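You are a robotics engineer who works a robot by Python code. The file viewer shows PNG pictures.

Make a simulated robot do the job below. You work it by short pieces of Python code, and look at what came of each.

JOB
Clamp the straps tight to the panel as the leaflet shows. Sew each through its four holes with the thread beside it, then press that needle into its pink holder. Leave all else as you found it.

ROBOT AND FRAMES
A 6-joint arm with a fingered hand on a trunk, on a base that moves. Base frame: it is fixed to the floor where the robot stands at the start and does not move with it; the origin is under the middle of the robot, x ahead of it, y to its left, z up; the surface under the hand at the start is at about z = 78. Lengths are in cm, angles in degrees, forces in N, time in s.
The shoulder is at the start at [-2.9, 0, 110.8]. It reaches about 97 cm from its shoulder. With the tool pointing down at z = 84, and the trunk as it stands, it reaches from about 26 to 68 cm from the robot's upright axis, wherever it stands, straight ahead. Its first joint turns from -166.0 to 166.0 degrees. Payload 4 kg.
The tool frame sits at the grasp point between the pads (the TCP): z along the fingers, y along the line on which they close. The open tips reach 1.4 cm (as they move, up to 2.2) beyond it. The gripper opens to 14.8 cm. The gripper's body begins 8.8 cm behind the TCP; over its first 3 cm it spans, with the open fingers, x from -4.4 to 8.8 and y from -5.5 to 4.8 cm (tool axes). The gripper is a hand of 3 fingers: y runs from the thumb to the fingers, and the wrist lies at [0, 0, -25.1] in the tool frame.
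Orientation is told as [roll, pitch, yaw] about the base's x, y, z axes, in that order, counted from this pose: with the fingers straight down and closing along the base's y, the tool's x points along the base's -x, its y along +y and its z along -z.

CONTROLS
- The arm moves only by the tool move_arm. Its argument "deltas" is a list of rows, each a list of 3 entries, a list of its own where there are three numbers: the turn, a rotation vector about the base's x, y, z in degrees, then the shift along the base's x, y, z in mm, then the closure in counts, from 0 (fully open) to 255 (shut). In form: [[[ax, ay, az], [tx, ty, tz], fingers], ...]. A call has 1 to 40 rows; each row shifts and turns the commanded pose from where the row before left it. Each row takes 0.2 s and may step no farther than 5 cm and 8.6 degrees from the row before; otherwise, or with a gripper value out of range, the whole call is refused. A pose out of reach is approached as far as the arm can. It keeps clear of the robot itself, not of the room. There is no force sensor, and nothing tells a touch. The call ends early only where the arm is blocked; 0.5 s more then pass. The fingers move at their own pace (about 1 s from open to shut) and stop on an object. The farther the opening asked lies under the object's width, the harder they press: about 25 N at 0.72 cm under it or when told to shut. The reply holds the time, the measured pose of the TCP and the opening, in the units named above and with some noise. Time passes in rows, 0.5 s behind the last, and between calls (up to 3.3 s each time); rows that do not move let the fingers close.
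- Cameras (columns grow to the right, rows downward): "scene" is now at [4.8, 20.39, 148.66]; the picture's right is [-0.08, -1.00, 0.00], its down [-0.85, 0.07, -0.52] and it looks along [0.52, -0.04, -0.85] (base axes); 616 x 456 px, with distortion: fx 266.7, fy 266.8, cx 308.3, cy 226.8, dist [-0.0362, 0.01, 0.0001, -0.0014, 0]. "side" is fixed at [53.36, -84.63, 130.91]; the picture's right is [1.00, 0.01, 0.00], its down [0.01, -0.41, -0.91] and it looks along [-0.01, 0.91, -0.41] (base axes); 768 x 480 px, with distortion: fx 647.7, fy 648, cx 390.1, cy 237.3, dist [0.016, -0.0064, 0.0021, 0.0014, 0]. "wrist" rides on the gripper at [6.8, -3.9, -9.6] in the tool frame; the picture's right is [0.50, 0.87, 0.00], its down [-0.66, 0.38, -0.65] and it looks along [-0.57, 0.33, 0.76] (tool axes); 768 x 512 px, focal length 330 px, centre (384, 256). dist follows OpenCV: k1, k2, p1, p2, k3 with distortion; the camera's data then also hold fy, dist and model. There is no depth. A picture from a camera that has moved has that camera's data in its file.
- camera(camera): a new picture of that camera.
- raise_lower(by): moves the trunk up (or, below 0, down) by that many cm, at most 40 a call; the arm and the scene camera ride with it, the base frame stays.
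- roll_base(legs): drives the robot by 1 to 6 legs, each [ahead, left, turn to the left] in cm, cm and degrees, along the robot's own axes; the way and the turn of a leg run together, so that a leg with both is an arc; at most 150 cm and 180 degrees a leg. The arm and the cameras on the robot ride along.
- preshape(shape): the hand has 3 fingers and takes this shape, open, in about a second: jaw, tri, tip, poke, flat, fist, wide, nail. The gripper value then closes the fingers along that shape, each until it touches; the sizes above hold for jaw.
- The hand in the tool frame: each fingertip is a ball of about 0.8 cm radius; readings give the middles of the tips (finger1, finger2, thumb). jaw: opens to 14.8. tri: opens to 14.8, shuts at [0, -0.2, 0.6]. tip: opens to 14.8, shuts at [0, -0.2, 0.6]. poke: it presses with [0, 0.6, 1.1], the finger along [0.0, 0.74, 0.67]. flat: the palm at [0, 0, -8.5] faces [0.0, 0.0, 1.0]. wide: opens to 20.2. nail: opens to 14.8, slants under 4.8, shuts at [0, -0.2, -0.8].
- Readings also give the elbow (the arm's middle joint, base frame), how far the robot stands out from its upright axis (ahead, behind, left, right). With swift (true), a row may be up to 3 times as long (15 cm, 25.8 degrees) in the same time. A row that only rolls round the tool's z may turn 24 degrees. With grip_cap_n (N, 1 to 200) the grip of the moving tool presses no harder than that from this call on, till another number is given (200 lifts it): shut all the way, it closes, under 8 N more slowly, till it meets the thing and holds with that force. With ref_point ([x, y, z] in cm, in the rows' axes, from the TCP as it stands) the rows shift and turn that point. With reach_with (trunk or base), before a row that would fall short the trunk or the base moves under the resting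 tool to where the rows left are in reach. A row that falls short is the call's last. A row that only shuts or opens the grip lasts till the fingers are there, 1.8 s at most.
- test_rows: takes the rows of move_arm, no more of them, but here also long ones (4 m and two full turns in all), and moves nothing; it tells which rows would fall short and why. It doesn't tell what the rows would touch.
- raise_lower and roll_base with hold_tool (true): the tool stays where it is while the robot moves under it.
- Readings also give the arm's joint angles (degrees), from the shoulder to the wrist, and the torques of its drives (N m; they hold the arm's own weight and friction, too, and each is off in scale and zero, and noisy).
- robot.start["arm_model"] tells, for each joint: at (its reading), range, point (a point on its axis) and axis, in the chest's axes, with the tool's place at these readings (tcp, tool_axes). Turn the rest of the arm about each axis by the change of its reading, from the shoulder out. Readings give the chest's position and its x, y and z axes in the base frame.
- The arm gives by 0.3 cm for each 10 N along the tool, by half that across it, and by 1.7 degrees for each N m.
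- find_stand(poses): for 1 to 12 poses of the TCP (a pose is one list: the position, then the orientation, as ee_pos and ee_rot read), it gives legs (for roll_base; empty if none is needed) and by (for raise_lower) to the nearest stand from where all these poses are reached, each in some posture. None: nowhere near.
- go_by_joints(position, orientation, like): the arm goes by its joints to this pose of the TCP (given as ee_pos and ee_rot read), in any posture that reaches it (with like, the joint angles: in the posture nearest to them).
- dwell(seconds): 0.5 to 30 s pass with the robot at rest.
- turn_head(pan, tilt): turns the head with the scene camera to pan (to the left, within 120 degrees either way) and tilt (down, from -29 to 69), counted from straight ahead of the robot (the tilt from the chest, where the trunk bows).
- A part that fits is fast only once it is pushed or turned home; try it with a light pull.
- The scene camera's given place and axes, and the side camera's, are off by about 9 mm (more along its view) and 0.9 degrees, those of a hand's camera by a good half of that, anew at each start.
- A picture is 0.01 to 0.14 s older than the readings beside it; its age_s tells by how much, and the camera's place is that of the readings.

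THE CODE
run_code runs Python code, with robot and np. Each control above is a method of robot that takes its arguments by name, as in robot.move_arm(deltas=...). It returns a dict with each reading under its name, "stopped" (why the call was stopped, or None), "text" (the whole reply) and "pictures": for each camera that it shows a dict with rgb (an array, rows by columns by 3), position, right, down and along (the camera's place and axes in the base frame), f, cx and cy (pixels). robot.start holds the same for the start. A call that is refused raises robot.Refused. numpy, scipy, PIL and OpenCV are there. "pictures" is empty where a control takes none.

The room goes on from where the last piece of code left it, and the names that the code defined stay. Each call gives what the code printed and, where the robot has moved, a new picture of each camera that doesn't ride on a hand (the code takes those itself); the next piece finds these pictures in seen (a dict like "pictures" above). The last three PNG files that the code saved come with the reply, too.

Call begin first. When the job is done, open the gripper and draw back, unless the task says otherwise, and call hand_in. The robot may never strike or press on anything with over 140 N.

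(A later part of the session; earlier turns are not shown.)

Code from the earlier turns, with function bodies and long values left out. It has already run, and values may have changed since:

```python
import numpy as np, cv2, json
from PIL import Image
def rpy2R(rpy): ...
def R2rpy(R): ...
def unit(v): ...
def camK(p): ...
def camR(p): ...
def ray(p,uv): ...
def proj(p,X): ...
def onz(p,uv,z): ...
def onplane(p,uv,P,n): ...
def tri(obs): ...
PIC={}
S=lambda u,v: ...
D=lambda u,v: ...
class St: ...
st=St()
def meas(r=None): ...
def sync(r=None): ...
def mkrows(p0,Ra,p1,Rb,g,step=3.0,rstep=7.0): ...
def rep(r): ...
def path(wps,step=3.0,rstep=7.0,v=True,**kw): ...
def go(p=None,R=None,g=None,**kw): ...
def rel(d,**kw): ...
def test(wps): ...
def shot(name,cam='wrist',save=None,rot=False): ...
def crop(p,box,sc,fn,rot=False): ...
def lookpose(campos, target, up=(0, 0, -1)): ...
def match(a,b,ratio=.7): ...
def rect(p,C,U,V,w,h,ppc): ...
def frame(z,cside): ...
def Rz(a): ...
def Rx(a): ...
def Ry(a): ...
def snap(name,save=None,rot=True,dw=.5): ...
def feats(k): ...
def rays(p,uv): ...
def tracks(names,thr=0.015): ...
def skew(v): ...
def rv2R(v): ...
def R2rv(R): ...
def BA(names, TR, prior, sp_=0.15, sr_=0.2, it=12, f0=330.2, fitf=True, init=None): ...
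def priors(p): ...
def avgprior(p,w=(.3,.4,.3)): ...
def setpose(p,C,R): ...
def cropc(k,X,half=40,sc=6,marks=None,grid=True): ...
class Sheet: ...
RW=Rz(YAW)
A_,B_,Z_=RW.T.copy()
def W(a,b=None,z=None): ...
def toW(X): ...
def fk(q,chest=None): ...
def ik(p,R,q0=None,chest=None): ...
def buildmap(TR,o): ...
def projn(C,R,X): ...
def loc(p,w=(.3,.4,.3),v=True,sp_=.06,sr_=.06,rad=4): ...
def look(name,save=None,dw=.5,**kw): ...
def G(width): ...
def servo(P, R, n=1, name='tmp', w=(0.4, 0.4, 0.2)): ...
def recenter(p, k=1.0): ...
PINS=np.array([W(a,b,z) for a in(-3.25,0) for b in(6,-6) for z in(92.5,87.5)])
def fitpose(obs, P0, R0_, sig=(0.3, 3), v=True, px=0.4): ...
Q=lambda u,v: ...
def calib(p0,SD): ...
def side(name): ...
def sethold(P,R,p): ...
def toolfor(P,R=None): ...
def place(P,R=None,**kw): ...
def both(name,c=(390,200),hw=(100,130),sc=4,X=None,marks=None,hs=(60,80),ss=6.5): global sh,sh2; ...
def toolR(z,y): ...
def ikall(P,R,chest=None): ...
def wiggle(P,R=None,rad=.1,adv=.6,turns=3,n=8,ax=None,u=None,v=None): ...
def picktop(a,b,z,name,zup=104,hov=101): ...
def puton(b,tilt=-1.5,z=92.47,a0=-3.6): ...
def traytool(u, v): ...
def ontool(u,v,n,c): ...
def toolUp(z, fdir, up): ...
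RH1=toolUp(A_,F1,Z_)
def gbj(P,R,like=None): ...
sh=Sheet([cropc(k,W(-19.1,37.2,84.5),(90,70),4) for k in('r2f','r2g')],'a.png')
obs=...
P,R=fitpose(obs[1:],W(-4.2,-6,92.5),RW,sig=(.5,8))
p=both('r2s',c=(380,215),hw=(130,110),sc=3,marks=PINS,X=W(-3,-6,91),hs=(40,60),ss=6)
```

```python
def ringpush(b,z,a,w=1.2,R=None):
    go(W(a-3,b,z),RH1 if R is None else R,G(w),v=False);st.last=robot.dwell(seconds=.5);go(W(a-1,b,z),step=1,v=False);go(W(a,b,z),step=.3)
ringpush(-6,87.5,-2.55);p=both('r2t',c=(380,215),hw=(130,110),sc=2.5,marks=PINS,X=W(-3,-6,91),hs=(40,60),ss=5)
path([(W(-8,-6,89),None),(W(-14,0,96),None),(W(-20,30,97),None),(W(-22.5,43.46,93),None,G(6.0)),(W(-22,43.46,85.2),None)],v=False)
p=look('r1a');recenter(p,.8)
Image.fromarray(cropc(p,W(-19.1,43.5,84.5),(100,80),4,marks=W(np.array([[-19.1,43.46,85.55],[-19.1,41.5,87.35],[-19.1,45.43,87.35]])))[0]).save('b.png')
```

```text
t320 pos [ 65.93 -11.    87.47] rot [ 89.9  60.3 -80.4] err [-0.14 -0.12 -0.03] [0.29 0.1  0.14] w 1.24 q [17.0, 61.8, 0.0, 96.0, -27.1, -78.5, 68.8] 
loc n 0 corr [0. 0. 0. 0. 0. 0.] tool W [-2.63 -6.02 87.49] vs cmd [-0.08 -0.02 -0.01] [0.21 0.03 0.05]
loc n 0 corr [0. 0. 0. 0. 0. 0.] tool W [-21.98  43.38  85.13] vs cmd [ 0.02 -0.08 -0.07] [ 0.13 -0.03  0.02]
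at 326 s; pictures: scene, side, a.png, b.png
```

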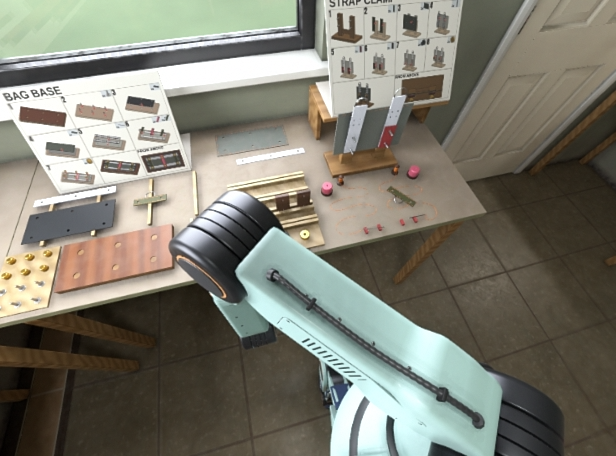

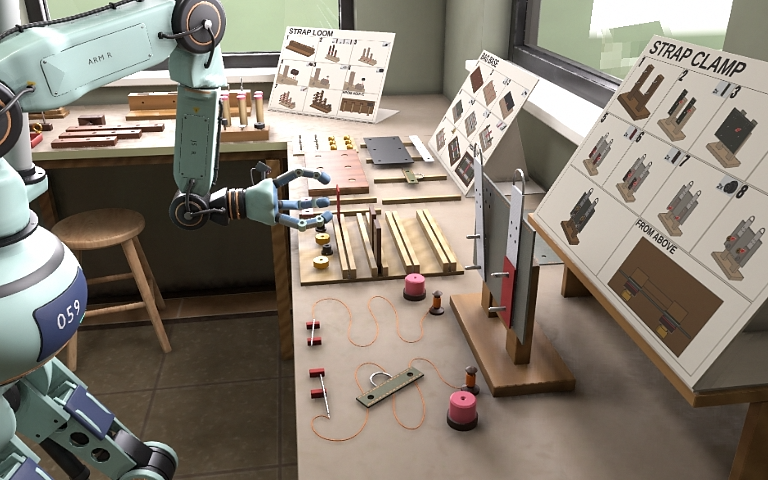

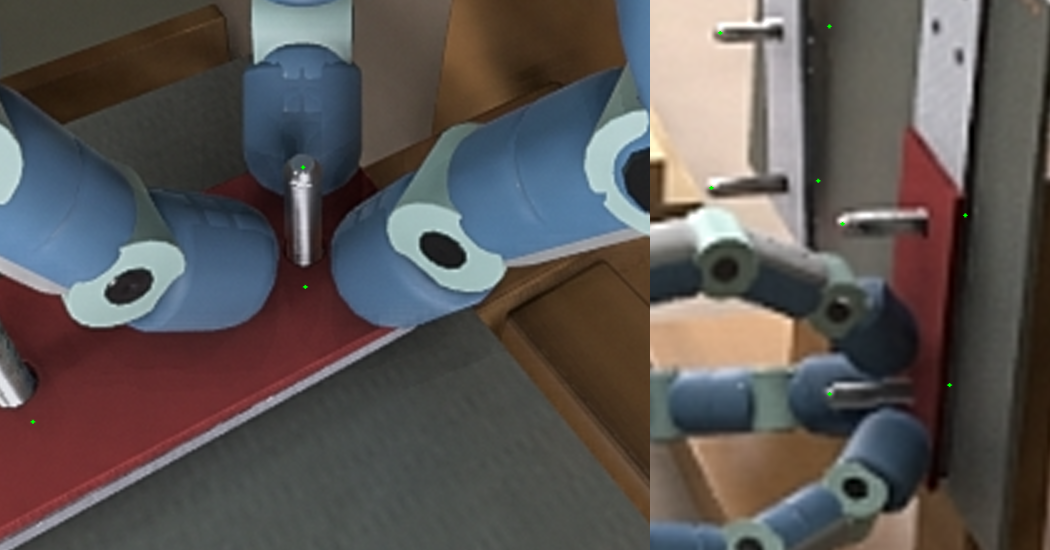

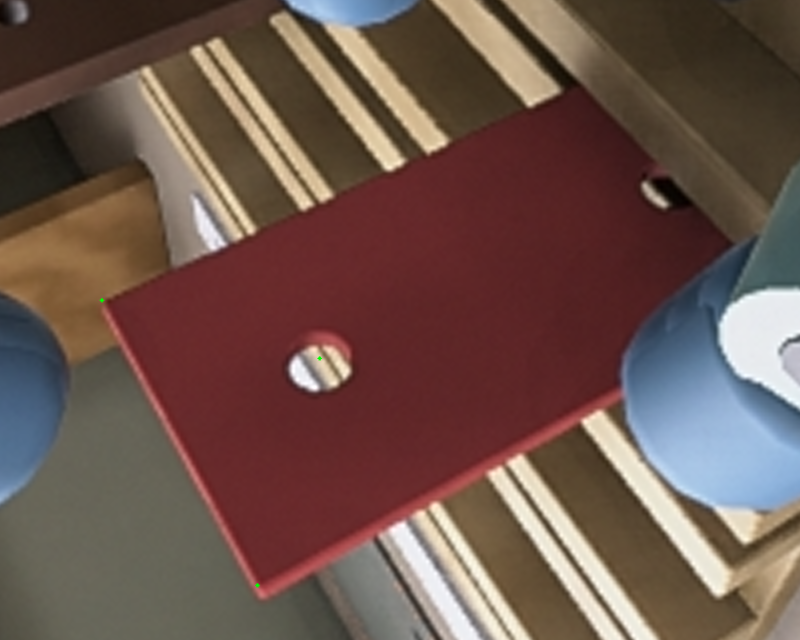

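```python
go(W(-19.5,43.46,85.25),RH1,step=1,v=False);look('r1h')
go(g=G(4.0),grip_cap_n=200);p=look('r1i');print(st.last['fingertips'],st.last['grip_width']);a=cropc(p,(380,210),(150,120),2.2)
rel([0,0,1.7],step=.3);p=look('r1j');print(st.last['fingertips'],st.last['grip_width']);Sheet([a,cropc(p,(380,210),(150,120),2.2)],'a.png')
d=side('x');Sheet([cropc(k,W(-1,3,96),(45,85),5) for k in('r2ns','r2ss','r2ts','x')],'b.png')
```

```text
loc n 0 corr [0. 0. 0. 0. 0. 0.] tool W [-19.58  43.45  85.2 ] vs cmd [-0.08 -0.01 -0.05] [ 0.12 -0.    0.03]
t329 pos [41.12 35.05 85.53] rot [ 90.9  60.1 -79.6] err [-0.03 -0.03  0.28] [ 0.18 -0.43  0.07] w 4.3 q [-51.3, 64.9, 0.0, 114.6, 41.5, -98.4, 58.2] 
loc n 0 corr [0. 0. 0. 0. 0. 0.] tool W [-19.5   43.44  85.45] vs cmd [ 0.   -0.02  0.2 ] [-0.13 -0.36 -0.13]
[[2.12, 1.32, 0.38], [-2.11, 1.43, 0.37], [-0.01, -2.72, 0.48]] 4.31
t332 pos [41.16 35.08 86.97] rot [ 90.3  59.8 -80.2] err [0.01 0.   0.02] [-0.17 -0.18 -0.01] w 4.39 q [-51.6, 62.4, 0.0, 116.5, 41.7, -97.7, 57.6] 
loc n 1 corr [-0.01 -0.01  0.    0.   -0.   -0.01] tool W [-19.51  43.5   86.96] vs cmd [-0.01  0.04  0.01] [-0.11 -0.11 -0.01]
[[1.9, 1.06, 0.28], [-2.51, 1.11, 0.42], [0.09, -2.89, 0.54]] 4.4
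at 332 s; pictures: scene, side, a.png, b.png
```

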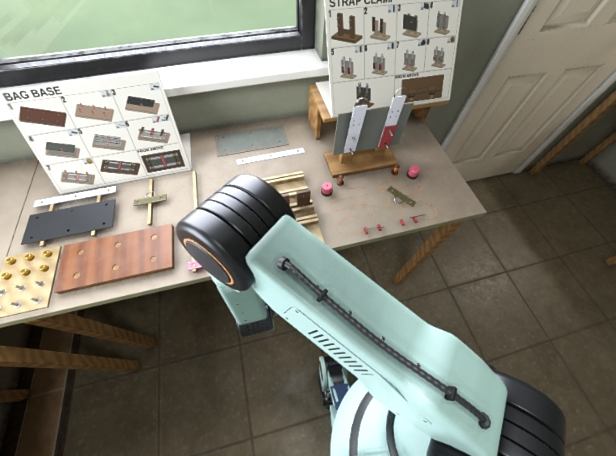

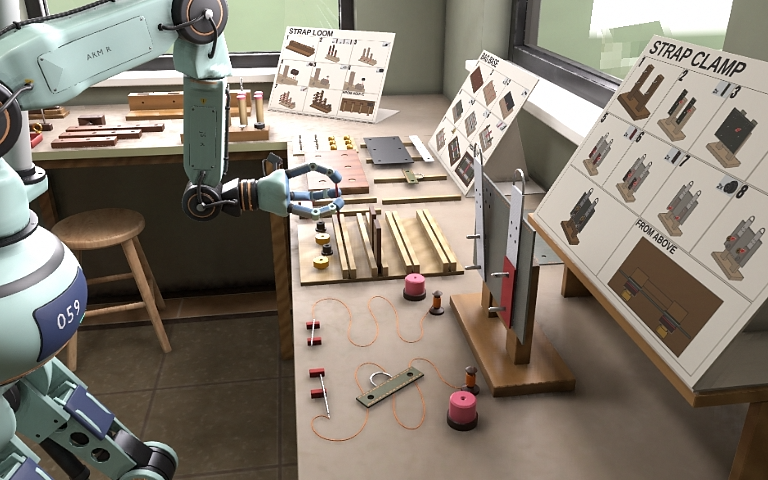

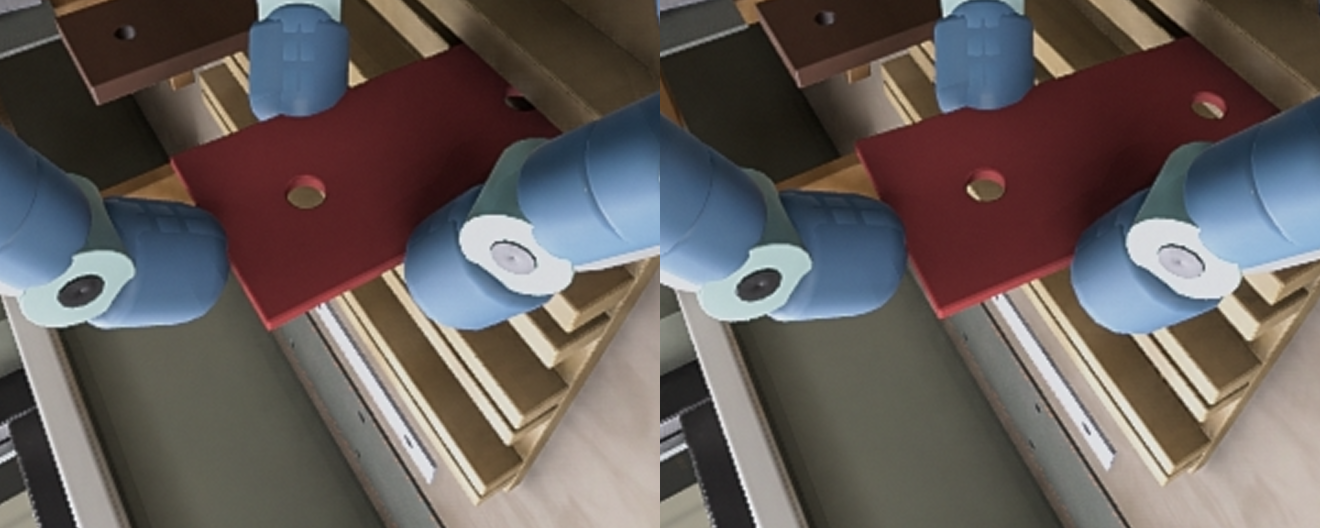

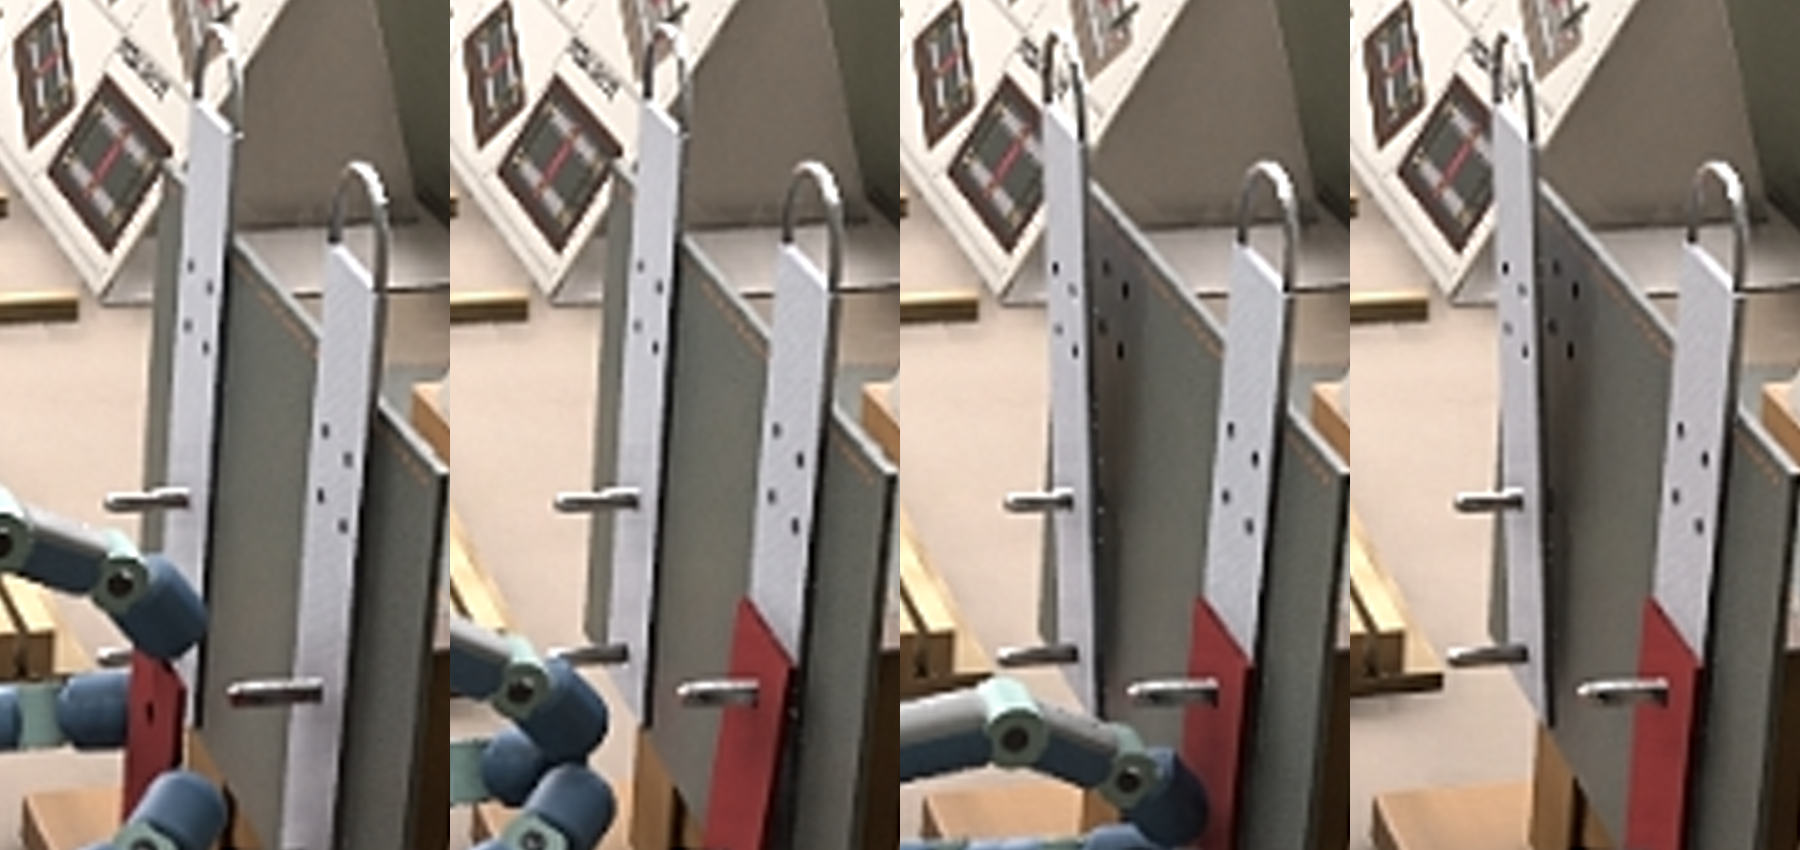

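```python
rel([0,0,2],step=.5,v=False);go(W(-19.5,43.46,96),step=1.5,v=False)
path([(W(-16,20,96),None),(W(-9,6,93),RH1)],step=2,v=False)
go(W(-5.4,6,92.8),step=1);p=both('r1n',c=(380,205),hw=(130,115),sc=3.5,marks=PINS,X=W(-4,6,91),hs=(45,60),ss=7);print(st.last['fingertips'],st.last['grip_width'])
```

```text
t341 pos [61.1   0.69 92.76] rot [ 90.4  59.8 -80.1] err [-0.17  0.21 -0.04] [-0.16 -0.23  0.  ] w 4.26 q [4.7, 50.8, 0.0, 114.8, -14.4, -84.6, 61.9] 
loc n 0 corr [0. 0. 0. 0. 0. 0.] tool W [-5.48  6.16 92.78] vs cmd [-0.08  0.16 -0.02] [-0.09 -0.08  0.02]
[[2.03, 1.24, 0.45], [-2.58, 1.31, 0.46], [-0.03, -2.78, 0.48]] 4.25
at 341 s; pictures: scene, side, a.png
```

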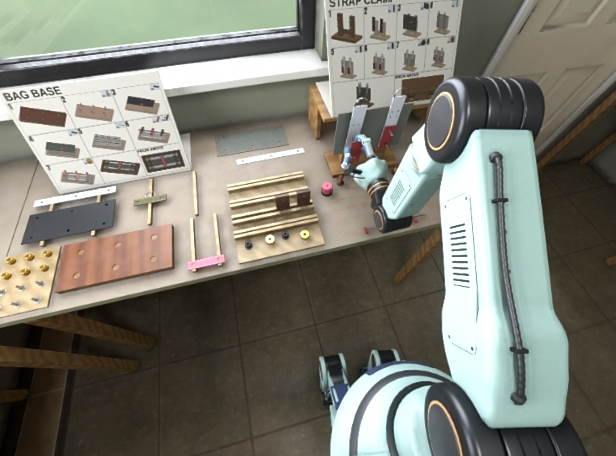

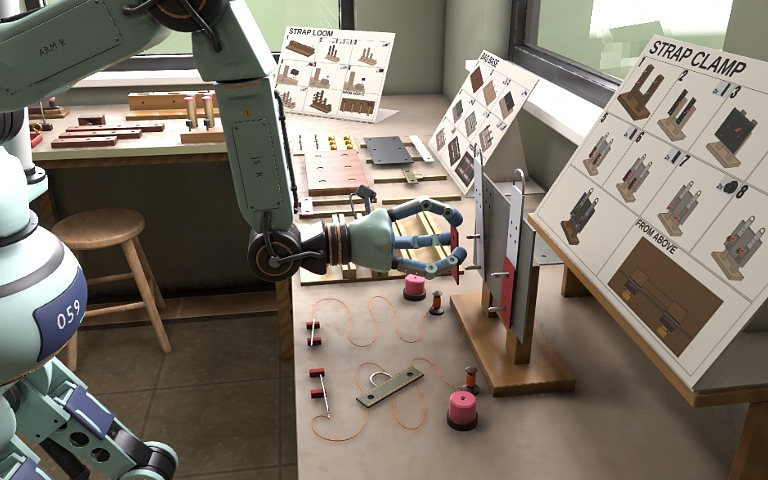

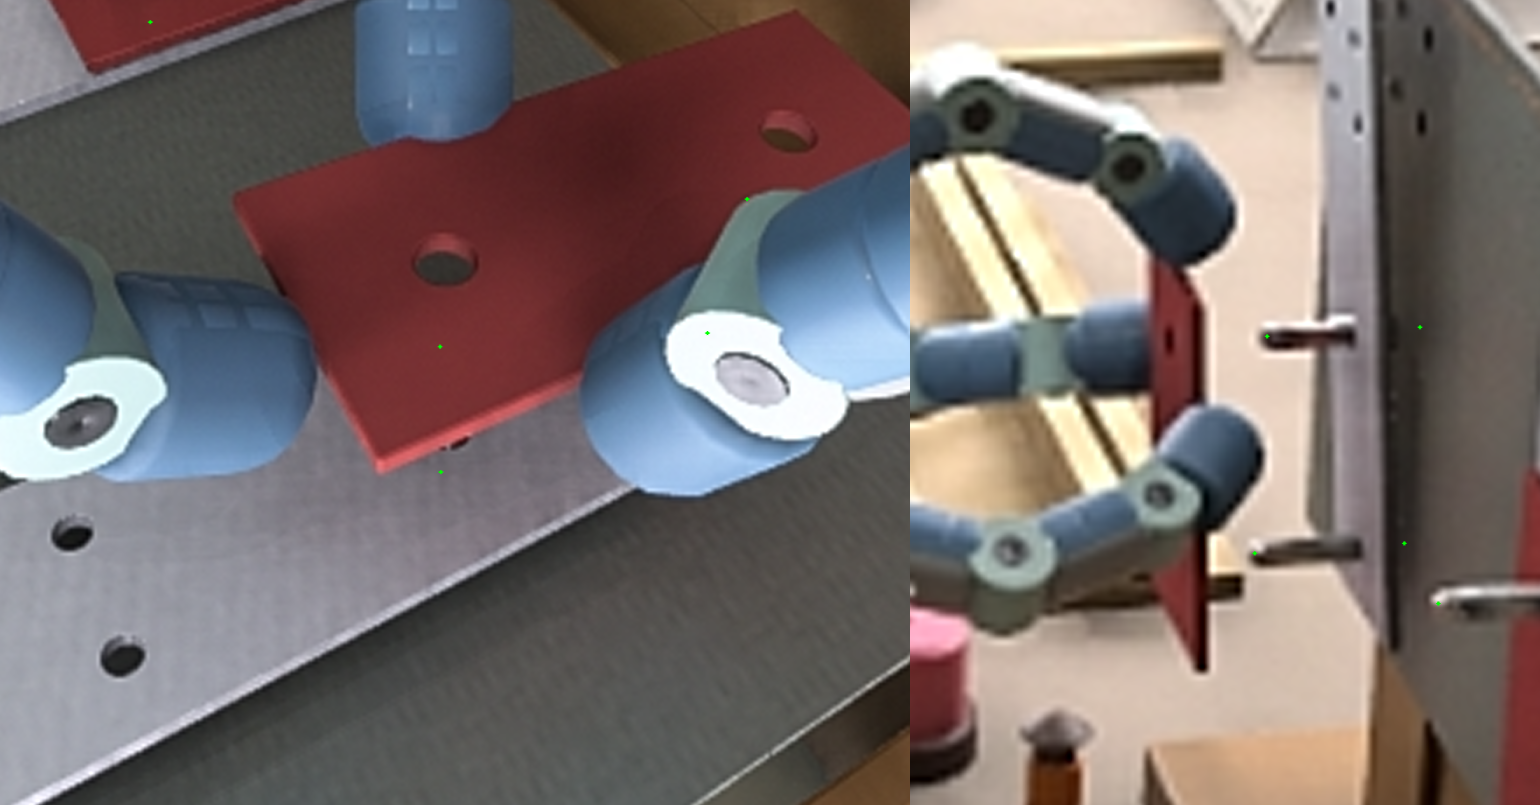

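```python
obs=[((0,-1.95,1.85),sh(238,193)),((0,1.95,1.85),sh(378,459)),((0,-1.95,-6.85),sh(797,11)),((0,0,0),sh(445,259)),((0,0,-5),sh(789,131)),((0,0,0),sh(1169,340)),((0,-1.95,-6.85),sh(1198,669))]
P,R=fitpose(obs,W(-5.3,6,92.5),RW,sig=(.5,8));sethold(P,R,PIC['r1n'])
place(W(-4.1,6,92.48));p=both('r1o',c=(380,205),hw=(130,115),sc=3.5,marks=PINS,X=W(-4,6,91),hs=(45,60),ss=7);print(st.last['fingertips'],st.last['grip_width'])
```

```text
pose W [-5.25  6.21 92.5 ] rot W [ 1.58 -4.34 -1.03] sd [0.05 0.02 0.02 0.2  0.33 0.61] res [2.7, -0.2, -0.0, 0.1, -0.5, 0.2, -0.8, 0.2, 0.4, -0.4, 0.1, -0.4, 0.1, 0.3]
t342 pos [62.24  0.35 92.78] rot [ 81.8  58.3 -86.6] err [-0.22 -0.12 -0.01] [ 0.11 -0.04 -0.14] w 4.3 q [5.2, 48.4, 0.0, 113.7, -16.0, -76.8, 61.9] 
loc n 5 corr [ 0.04 -0.03 -0.02  0.04  0.01 -0.01] tool W [-4.32  5.73 92.76] vs cmd [-0.09 -0.07 -0.03] [ 0.12 -0.01 -0.12]
[[1.97, 1.05, 0.21], [-2.48, 1.28, 0.43], [-0.03, -2.78, 0.48]] 4.3
at 343 s; pictures: scene, side, a.png
```

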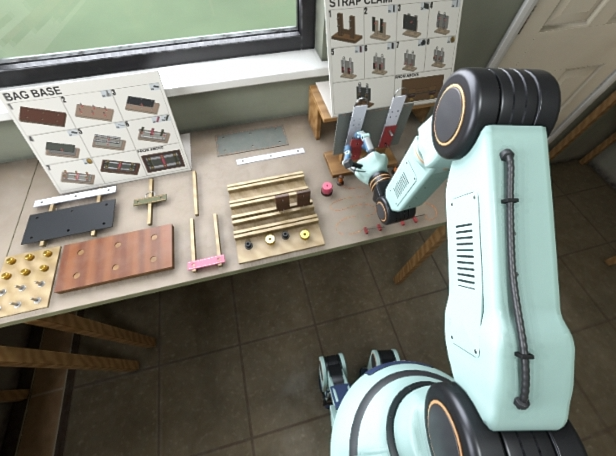

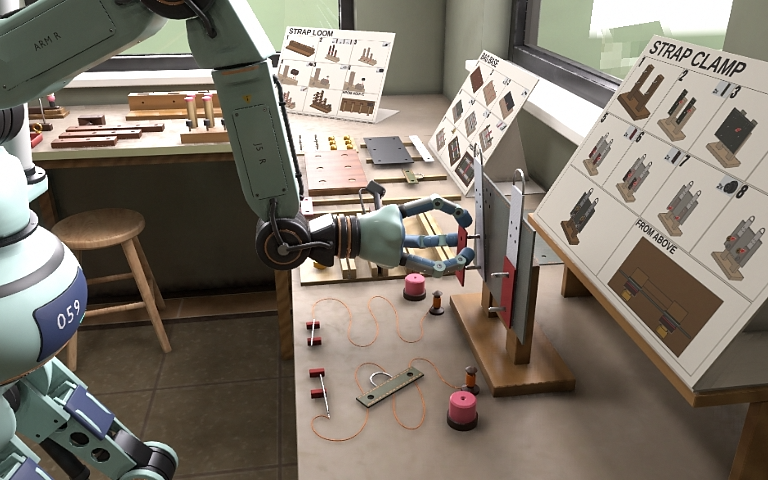

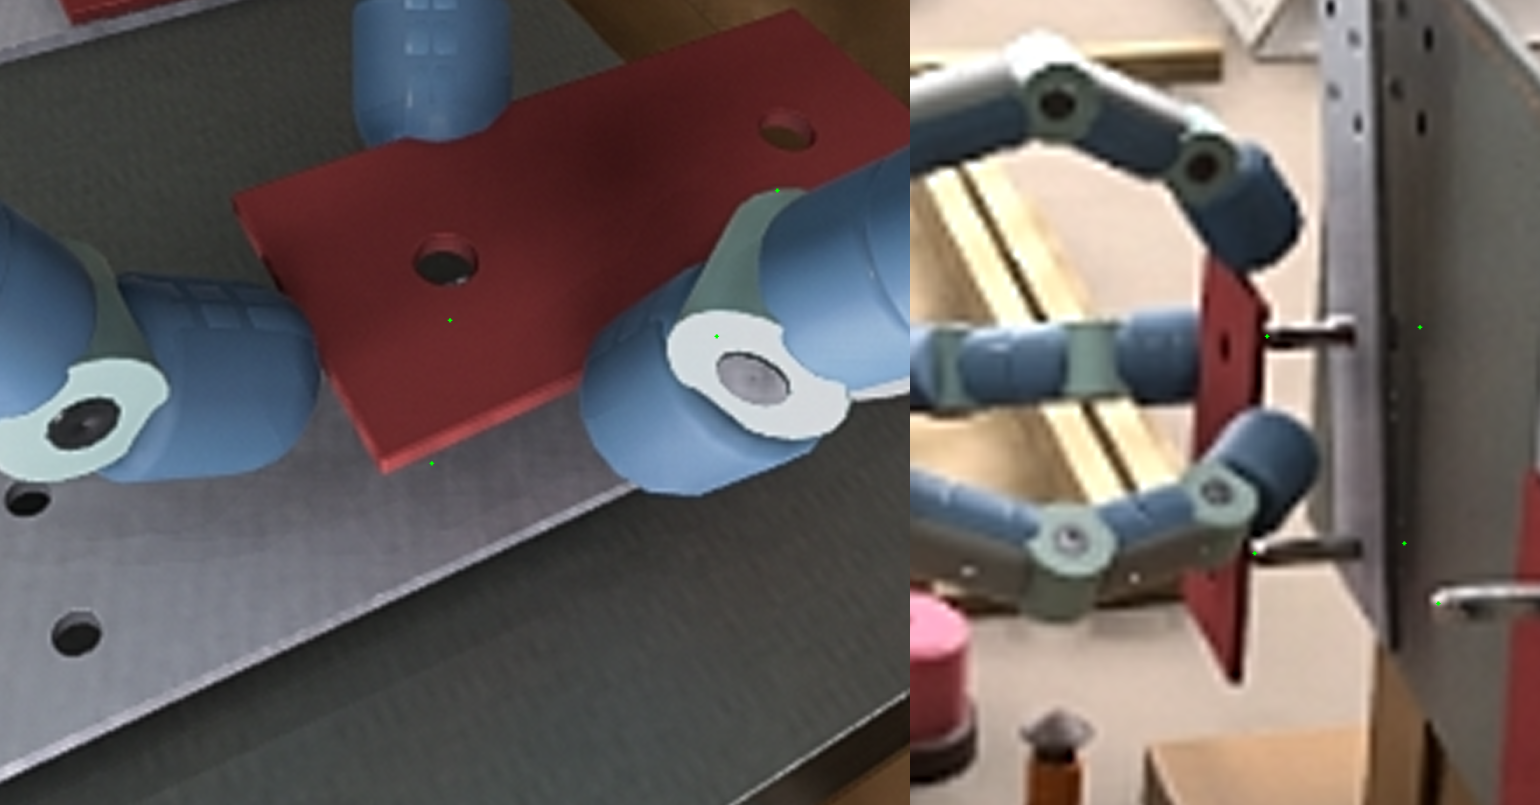

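```python
obs=[((0,1.95,1.85),sh(381,461)),((0,-1.95,-6.85),sh(794,10)),((0,0,0),sh(446,259)),((0,0,-5),sh(787,130)),((0,0,0),sh(1224,349)),((0,-1.95,-6.85),sh(1233,682))]
P,R=fitpose(obs,W(-4.1,6,92.5),RW,sig=(.5,8));sethold(P,R,PIC['r1o'])
place(W(-3.7,6,92.48),v=False);wiggle(W(-3.7,6,92.48),rad=.09,adv=.6);p=both('r1p',c=(380,215),hw=(130,110),sc=3,marks=PINS,X=W(-4,6,91),hs=(40,60),ss=6);print(st.last['fingertips'],st.last['grip_width'])
```

```text
pose W [-4.19  5.84 92.52] rot W [-0.53 -0.1   0.75] sd [0.05 0.02 0.02 0.16 0.41 1.06] res [0.1, 0.1, -0.1, 0.2, -0.5, -0.1, 0.2, -0.0, 0.1, -1.2, 0.2, -0.2]
t349 pos [63.42  0.79 92.62] rot [ 82.   58.7 -87. ] err [-0.09 -0.02 -0.13] [ 0.01 -0.31  0.04] w 4.33 q [4.2, 49.0, 0.0, 111.7, -14.6, -75.5, 62.3] 
loc n 5 corr [ 0.02  0.02 -0.02  0.01  0.01  0.02] tool W [-3.18  6.03 92.67] vs cmd [-0.04  0.08 -0.08] [ 0.01 -0.17  0.03]
[[1.98, 1.14, 0.24], [-2.48, 1.28, 0.43], [-0.03, -2.78, 0.48]] 4.32
at 349 s; pictures: scene, side, a.png
```

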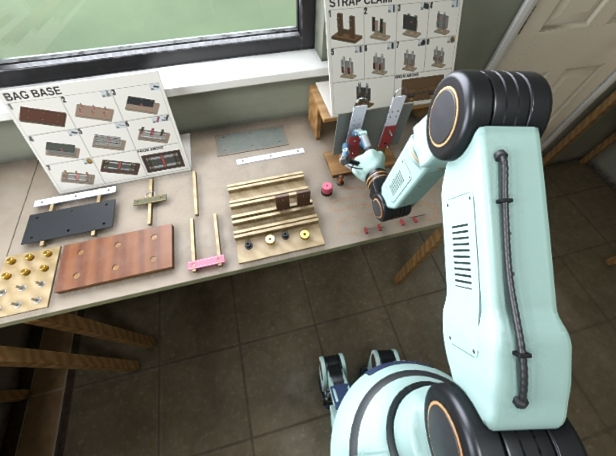

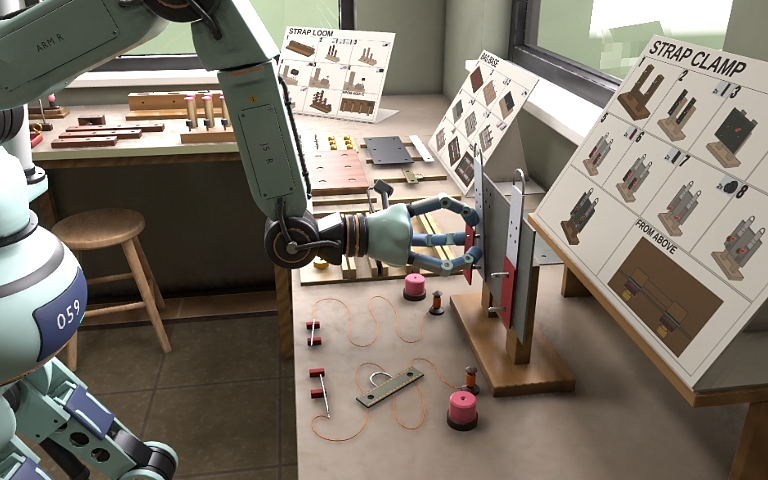

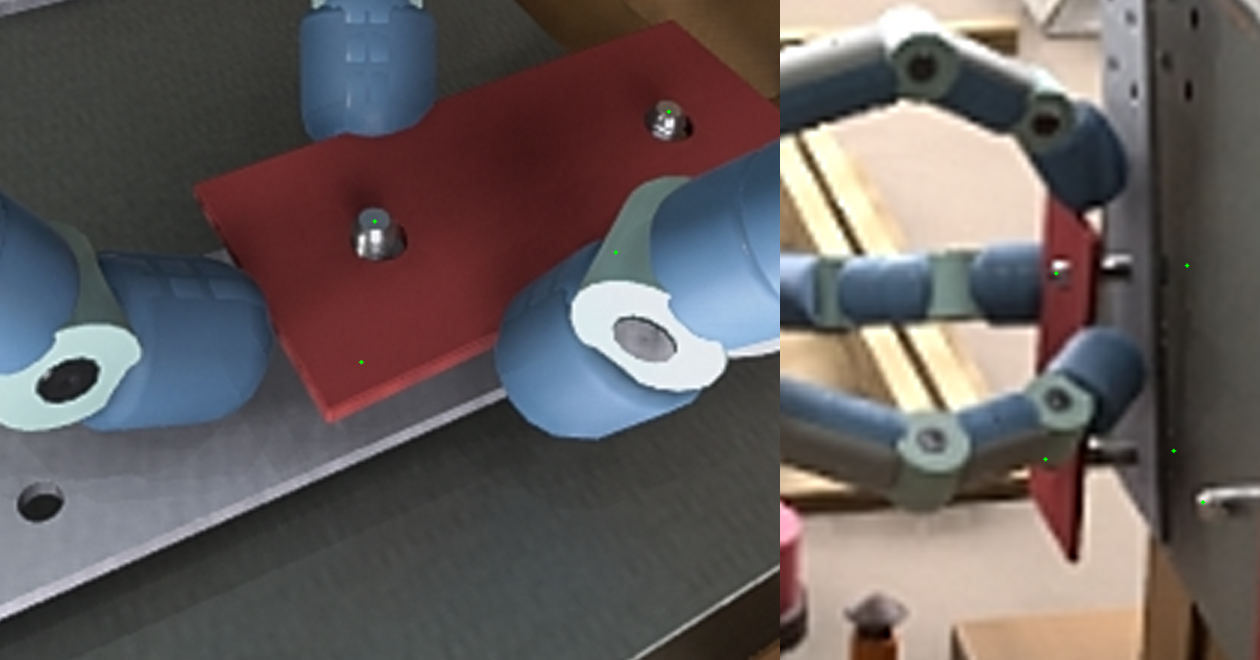

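```python
place(W(-2.2,6,92.5),step=.2,v=False);go(g=G(5.8),v=False);rel(-3*A_,v=False)
ringpush(6,87.5,-2.55);go(W(-5.5,6,87.5),v=False);ringpush(6,92.5,-2.5);go(W(-7,6,91),v=False)
p=both('r1t',c=(380,215),hw=(130,110),sc=2.5,marks=PINS,X=W(-2,2,95),hs=(50,60),ss=3.5)
path([(W(-14,10,96),None),(W(-17,24.58,94),None,G(6.0)),(W(-17,24.58,85.3),None)],v=True)
p=look('j2a');recenter(p,.8)
Image.fromarray(cropc(p,W(-14.15,24.58,84.5),(110,90),3.5,marks=W(np.array([[-14.15,24.58,85.53],[-14.15,22.6,87.35],[-14.15,26.56,87.35]])))[0]).save('b.png')
```

```text
t356 pos [63.94  1.06 87.42] rot [ 90.   59.9 -80.6] err [-0.14  0.11 -0.08] [-0.1  -0.02 -0.15] w 1.15 q [3.7, 59.6, 0.0, 104.7, -13.3, -83.1, 62.1] 
t360 pos [64.02  0.94 92.46] rot [ 89.9  59.9 -80.7] err [-0.11 -0.02 -0.04] [-0.11  0.03 -0.16] w 1.25 q [3.7, 52.2, 0.0, 109.3, -13.3, -80.2, 62.7] 
loc n 5 corr [ 0.04  0.04 -0.02 -0.    0.02  0.04] tool W [-6.87  6.16 90.9 ] vs cmd [ 0.13  0.16 -0.1 ] [-0.06  0.03 -0.14]
t364 pos [46.66 16.91 85.45] rot [ 90.1  59.9 -80.5] err [-0.09  0.03  0.15] [-0.09 -0.07 -0.14] w 6.0 q [-23.1, 63.3, 0.0, 126.7, 14.1, -108.1, 60.9] 
loc n 4 corr [ 0.01  0.01 -0.   -0.    0.01  0.02] tool W [-17.02  24.66  85.38] vs cmd [-0.02  0.08  0.08] [-0.08  0.01 -0.05]
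at 365 s; pictures: scene, side, a.png, b.png
```

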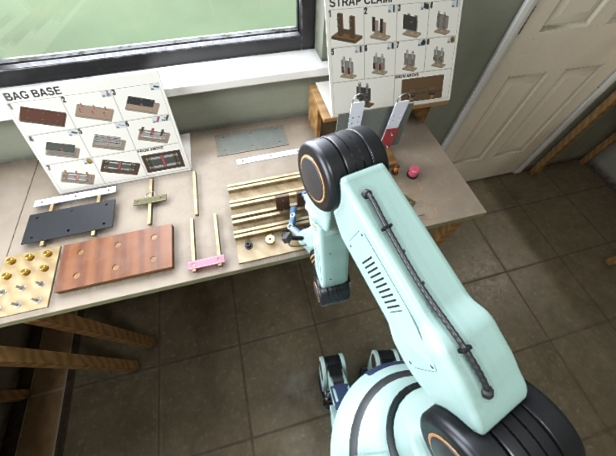

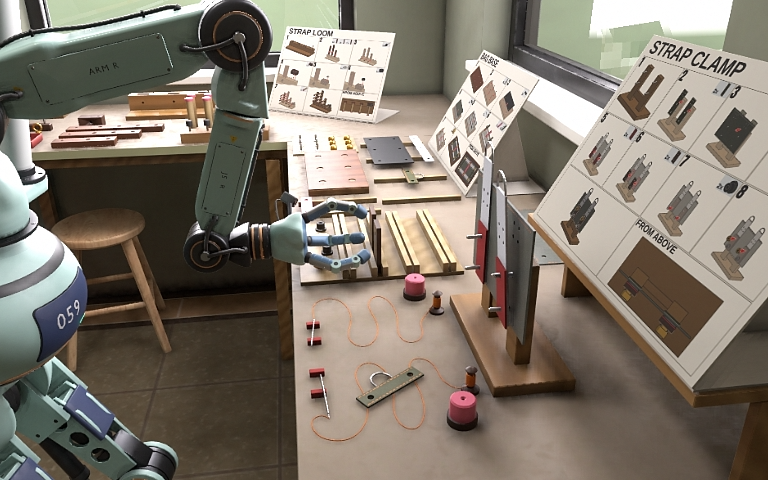

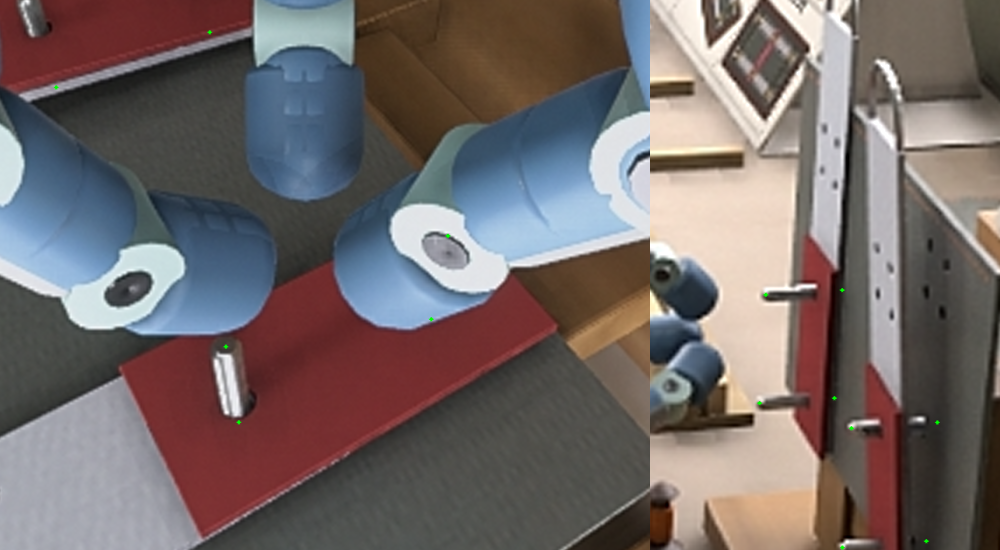

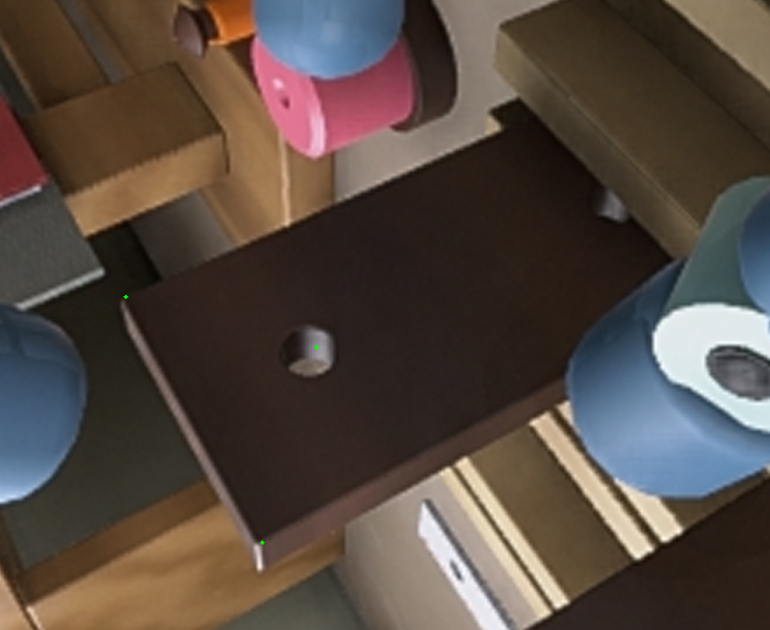

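```python
side('x1');st.last=robot.dwell(seconds=2);side('x2');Sheet([cropc(k,W(-1,-2,95),(45,100),4) for k in('r1ps','r1ts','x1','x2')],'b.png')
```

```text
at 367 s; pictures: scene, side, b.png
```

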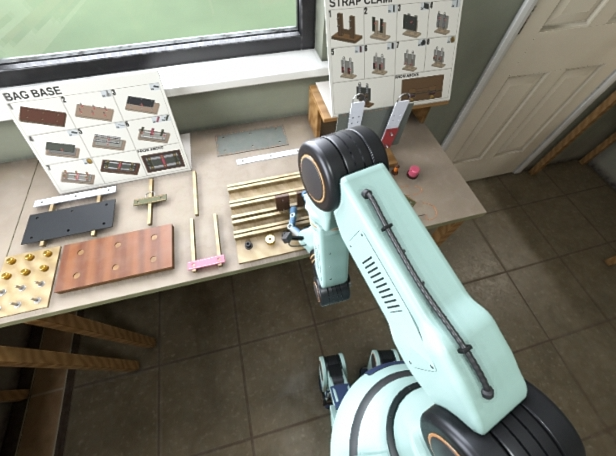

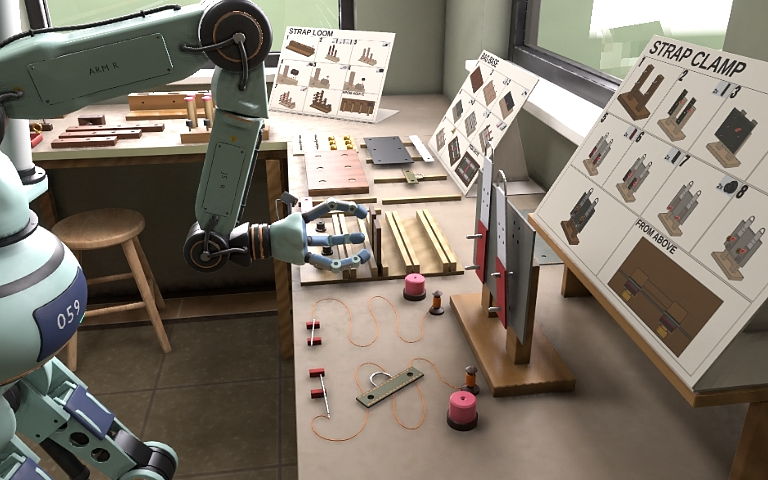

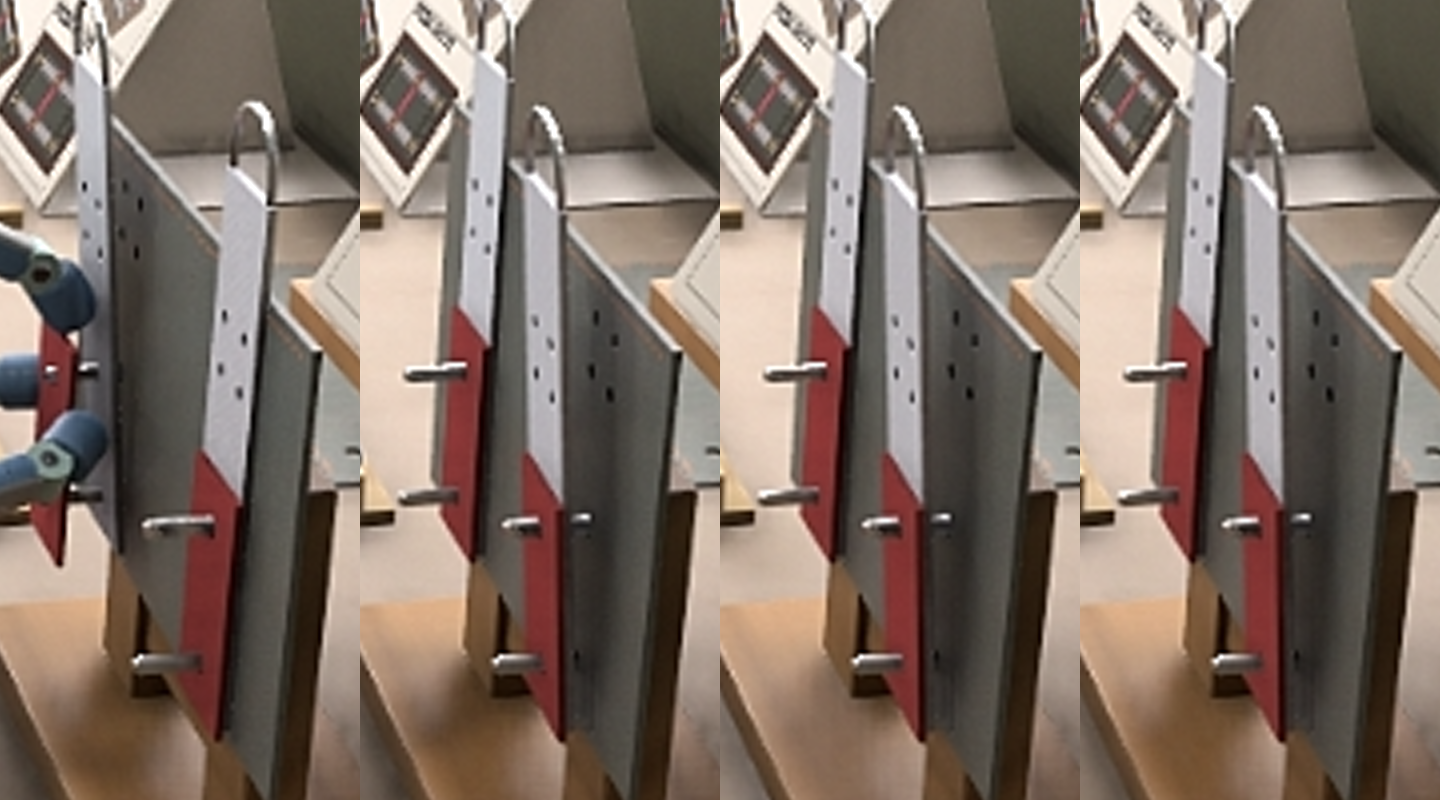

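```python
path([(W(-17,24.58,94),None),(W(-14,10,96),None),(W(-8,-6,92.5),None,G(1.2))],v=False);p=look('x');recenter(p,.8)
go(W(-5,-6,92.5),v=False);go(W(-3.1,-6,92.5),step=.12);side('x1');go(W(-5.5,-6,92.5),v=False);go(W(-5.5,-6,87.5),v=False);go(W(-4,-6,87.5),v=False);go(W(-2.9,-6,87.5),step=.12);side('x2');go(W(-5.5,-6,87.5),v=False);go(W(-5.5,-6,92.5),v=False);go(W(-3.6,-6,92.5),v=False);go(W(-2.85,-6,92.5),step=.1);go(W(-8,-6,92.5),v=False);side('x3')
Sheet([cropc(k,W(-1,-2,95),(45,100),4) for k in('x1','x2','x3')],'b.png')
```

```text
loc n 6 corr [ 0.03  0.06 -0.01 -0.01  0.01  0.05] tool W [-7.95 -5.93 92.37] vs cmd [ 0.05  0.07 -0.13] [-0.02 -0.04  0.06]
t375 pos [ 65.57 -11.06  92.35] rot [ 90.1  59.9 -80.4] err [ 0.04 -0.09 -0.15] [-0.02 -0.03 -0.05] w 1.16 q [17.5, 54.6, 0.0, 101.3, -27.7, -77.0, 69.5] 
t380 pos [ 65.79 -11.04  87.48] rot [ 90.1  59.9 -80.4] err [ 0.06 -0.1  -0.02] [-0.02 -0.03 -0.05] w 1.16 q [17.1, 61.8, 0.0, 96.4, -27.0, -78.9, 68.3] 
t383 pos [ 65.78 -11.01  92.54] rot [ 90.1  60.  -80.3] err [ 0.   -0.08  0.04] [ 0.08 -0.01  0.05] w 1.16 q [17.3, 54.6, 0.0, 101.0, -27.5, -76.7, 69.6]
at 385 s; pictures: scene, side, b.png
```

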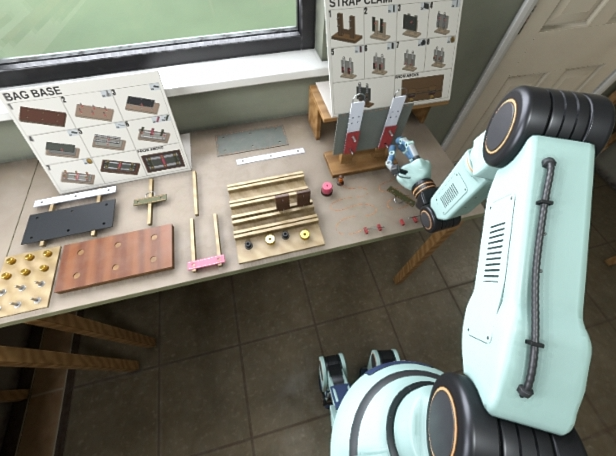

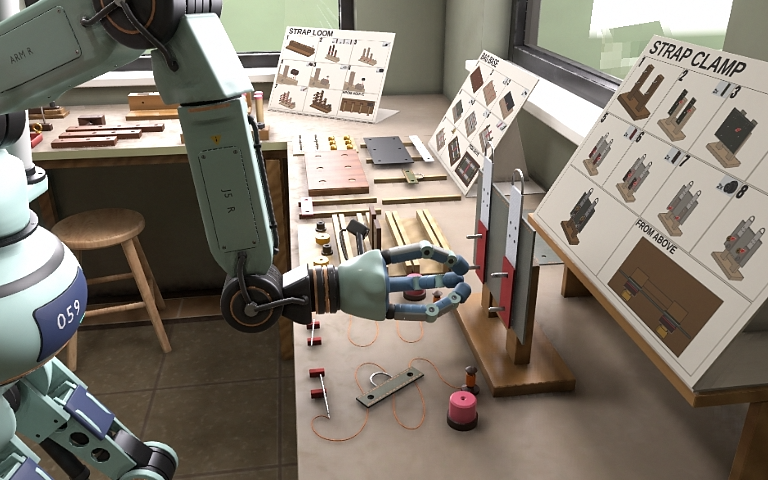

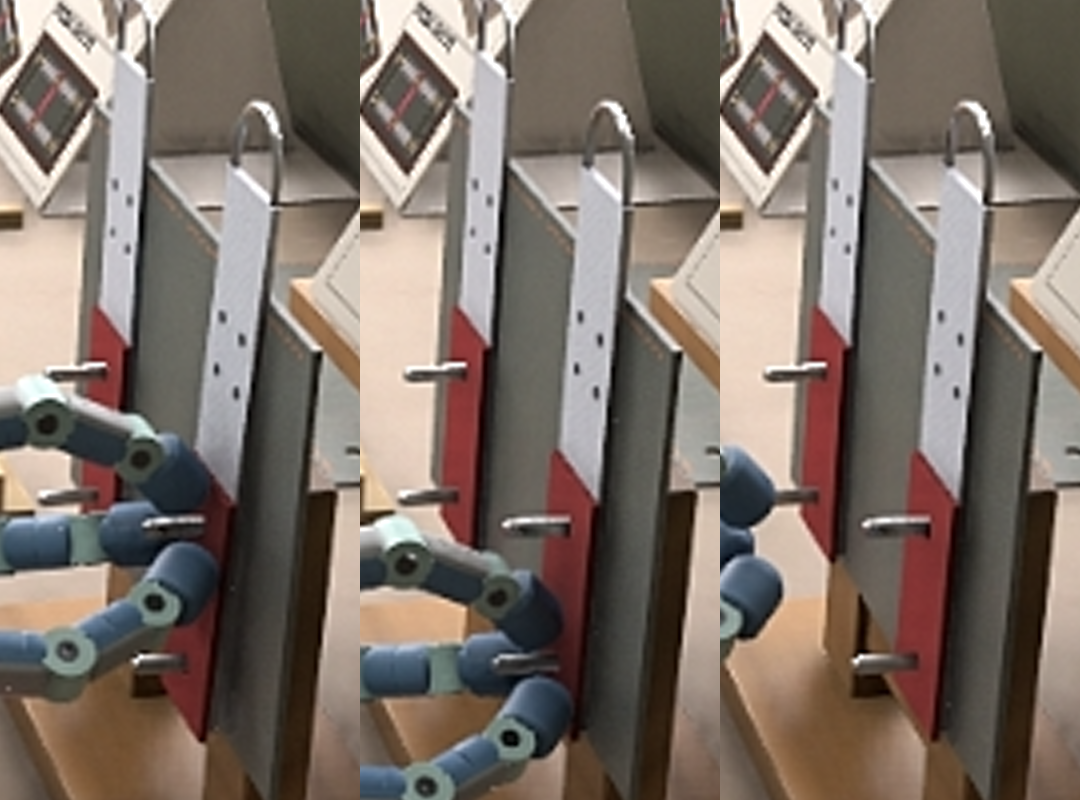

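```python
path([(W(-14,10,96),None),(W(-17,24.6,94),None,G(6.0)),(W(-17,24.6,85.3),None)],v=False);p=look('j2a');recenter(p,.8)
go(W(-14.3,24.62,85.3),RH1,step=1,v=False);look('j2h')
go(g=G(4.0));p=look('j2i');print(st.last['fingertips'],st.last['grip_width']);a=cropc(p,(380,210),(150,120),2.2)
rel([0,0,1.7],step=.3);p=look('j2j');print(st.last['fingertips'],st.last['grip_width']);Sheet([a,cropc(p,(380,210),(150,120),2.2)],'a.png')
```

```text
loc n 4 corr [ 0.    0.03  0.04 -0.02 -0.03  0.03] tool W [-17.08  24.7   85.35] vs cmd [-0.08  0.1   0.05] [-0.02 -0.08  0.02]
loc n 4 corr [ 0.01  0.04  0.02 -0.02 -0.01  0.04] tool W [-14.27  24.63  85.29] vs cmd [ 0.03  0.01 -0.01] [-0.06 -0.04 -0.05]
t392 pos [49.51 17.42 85.57] rot [ 90.6  59.9 -80. ] err [0.1  0.06 0.27] [-0.05 -0.31 -0.07] w 4.31 q [-21.7, 62.4, 0.0, 122.8, 12.3, -103.7, 59.7] 
loc n 3 corr [-0.01 -0.01  0.03 -0.01 -0.03 -0.01] tool W [-14.26  24.62  85.5 ] vs cmd [0.04 0.   0.2 ] [-0.07 -0.28 -0.07]
[[2.03, 1.16, 0.41], [-2.08, 1.59, 0.49], [-0.03, -2.91, 0.48]] 4.35
t394 pos [49.34 17.24 87.  ] rot [ 90.   59.8 -80.6] err [-0.07 -0.12  0.  ] [-0.2  -0.03 -0.15] w 4.3 q [-22.0, 59.8, 0.0, 124.9, 12.5, -102.9, 59.5] 
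loc n 4 corr [ 0.01  0.03  0.   -0.01 -0.    0.03] tool W [-14.31  24.61  87.01] vs cmd [-0.01 -0.01  0.01] [-0.11 -0.03 -0.04]
[[1.88, 1.09, 0.4], [-2.5, 1.11, 0.46], [0.06, -3.03, 0.49]] 4.31
at 394 s; pictures: scene, side, a.png
```

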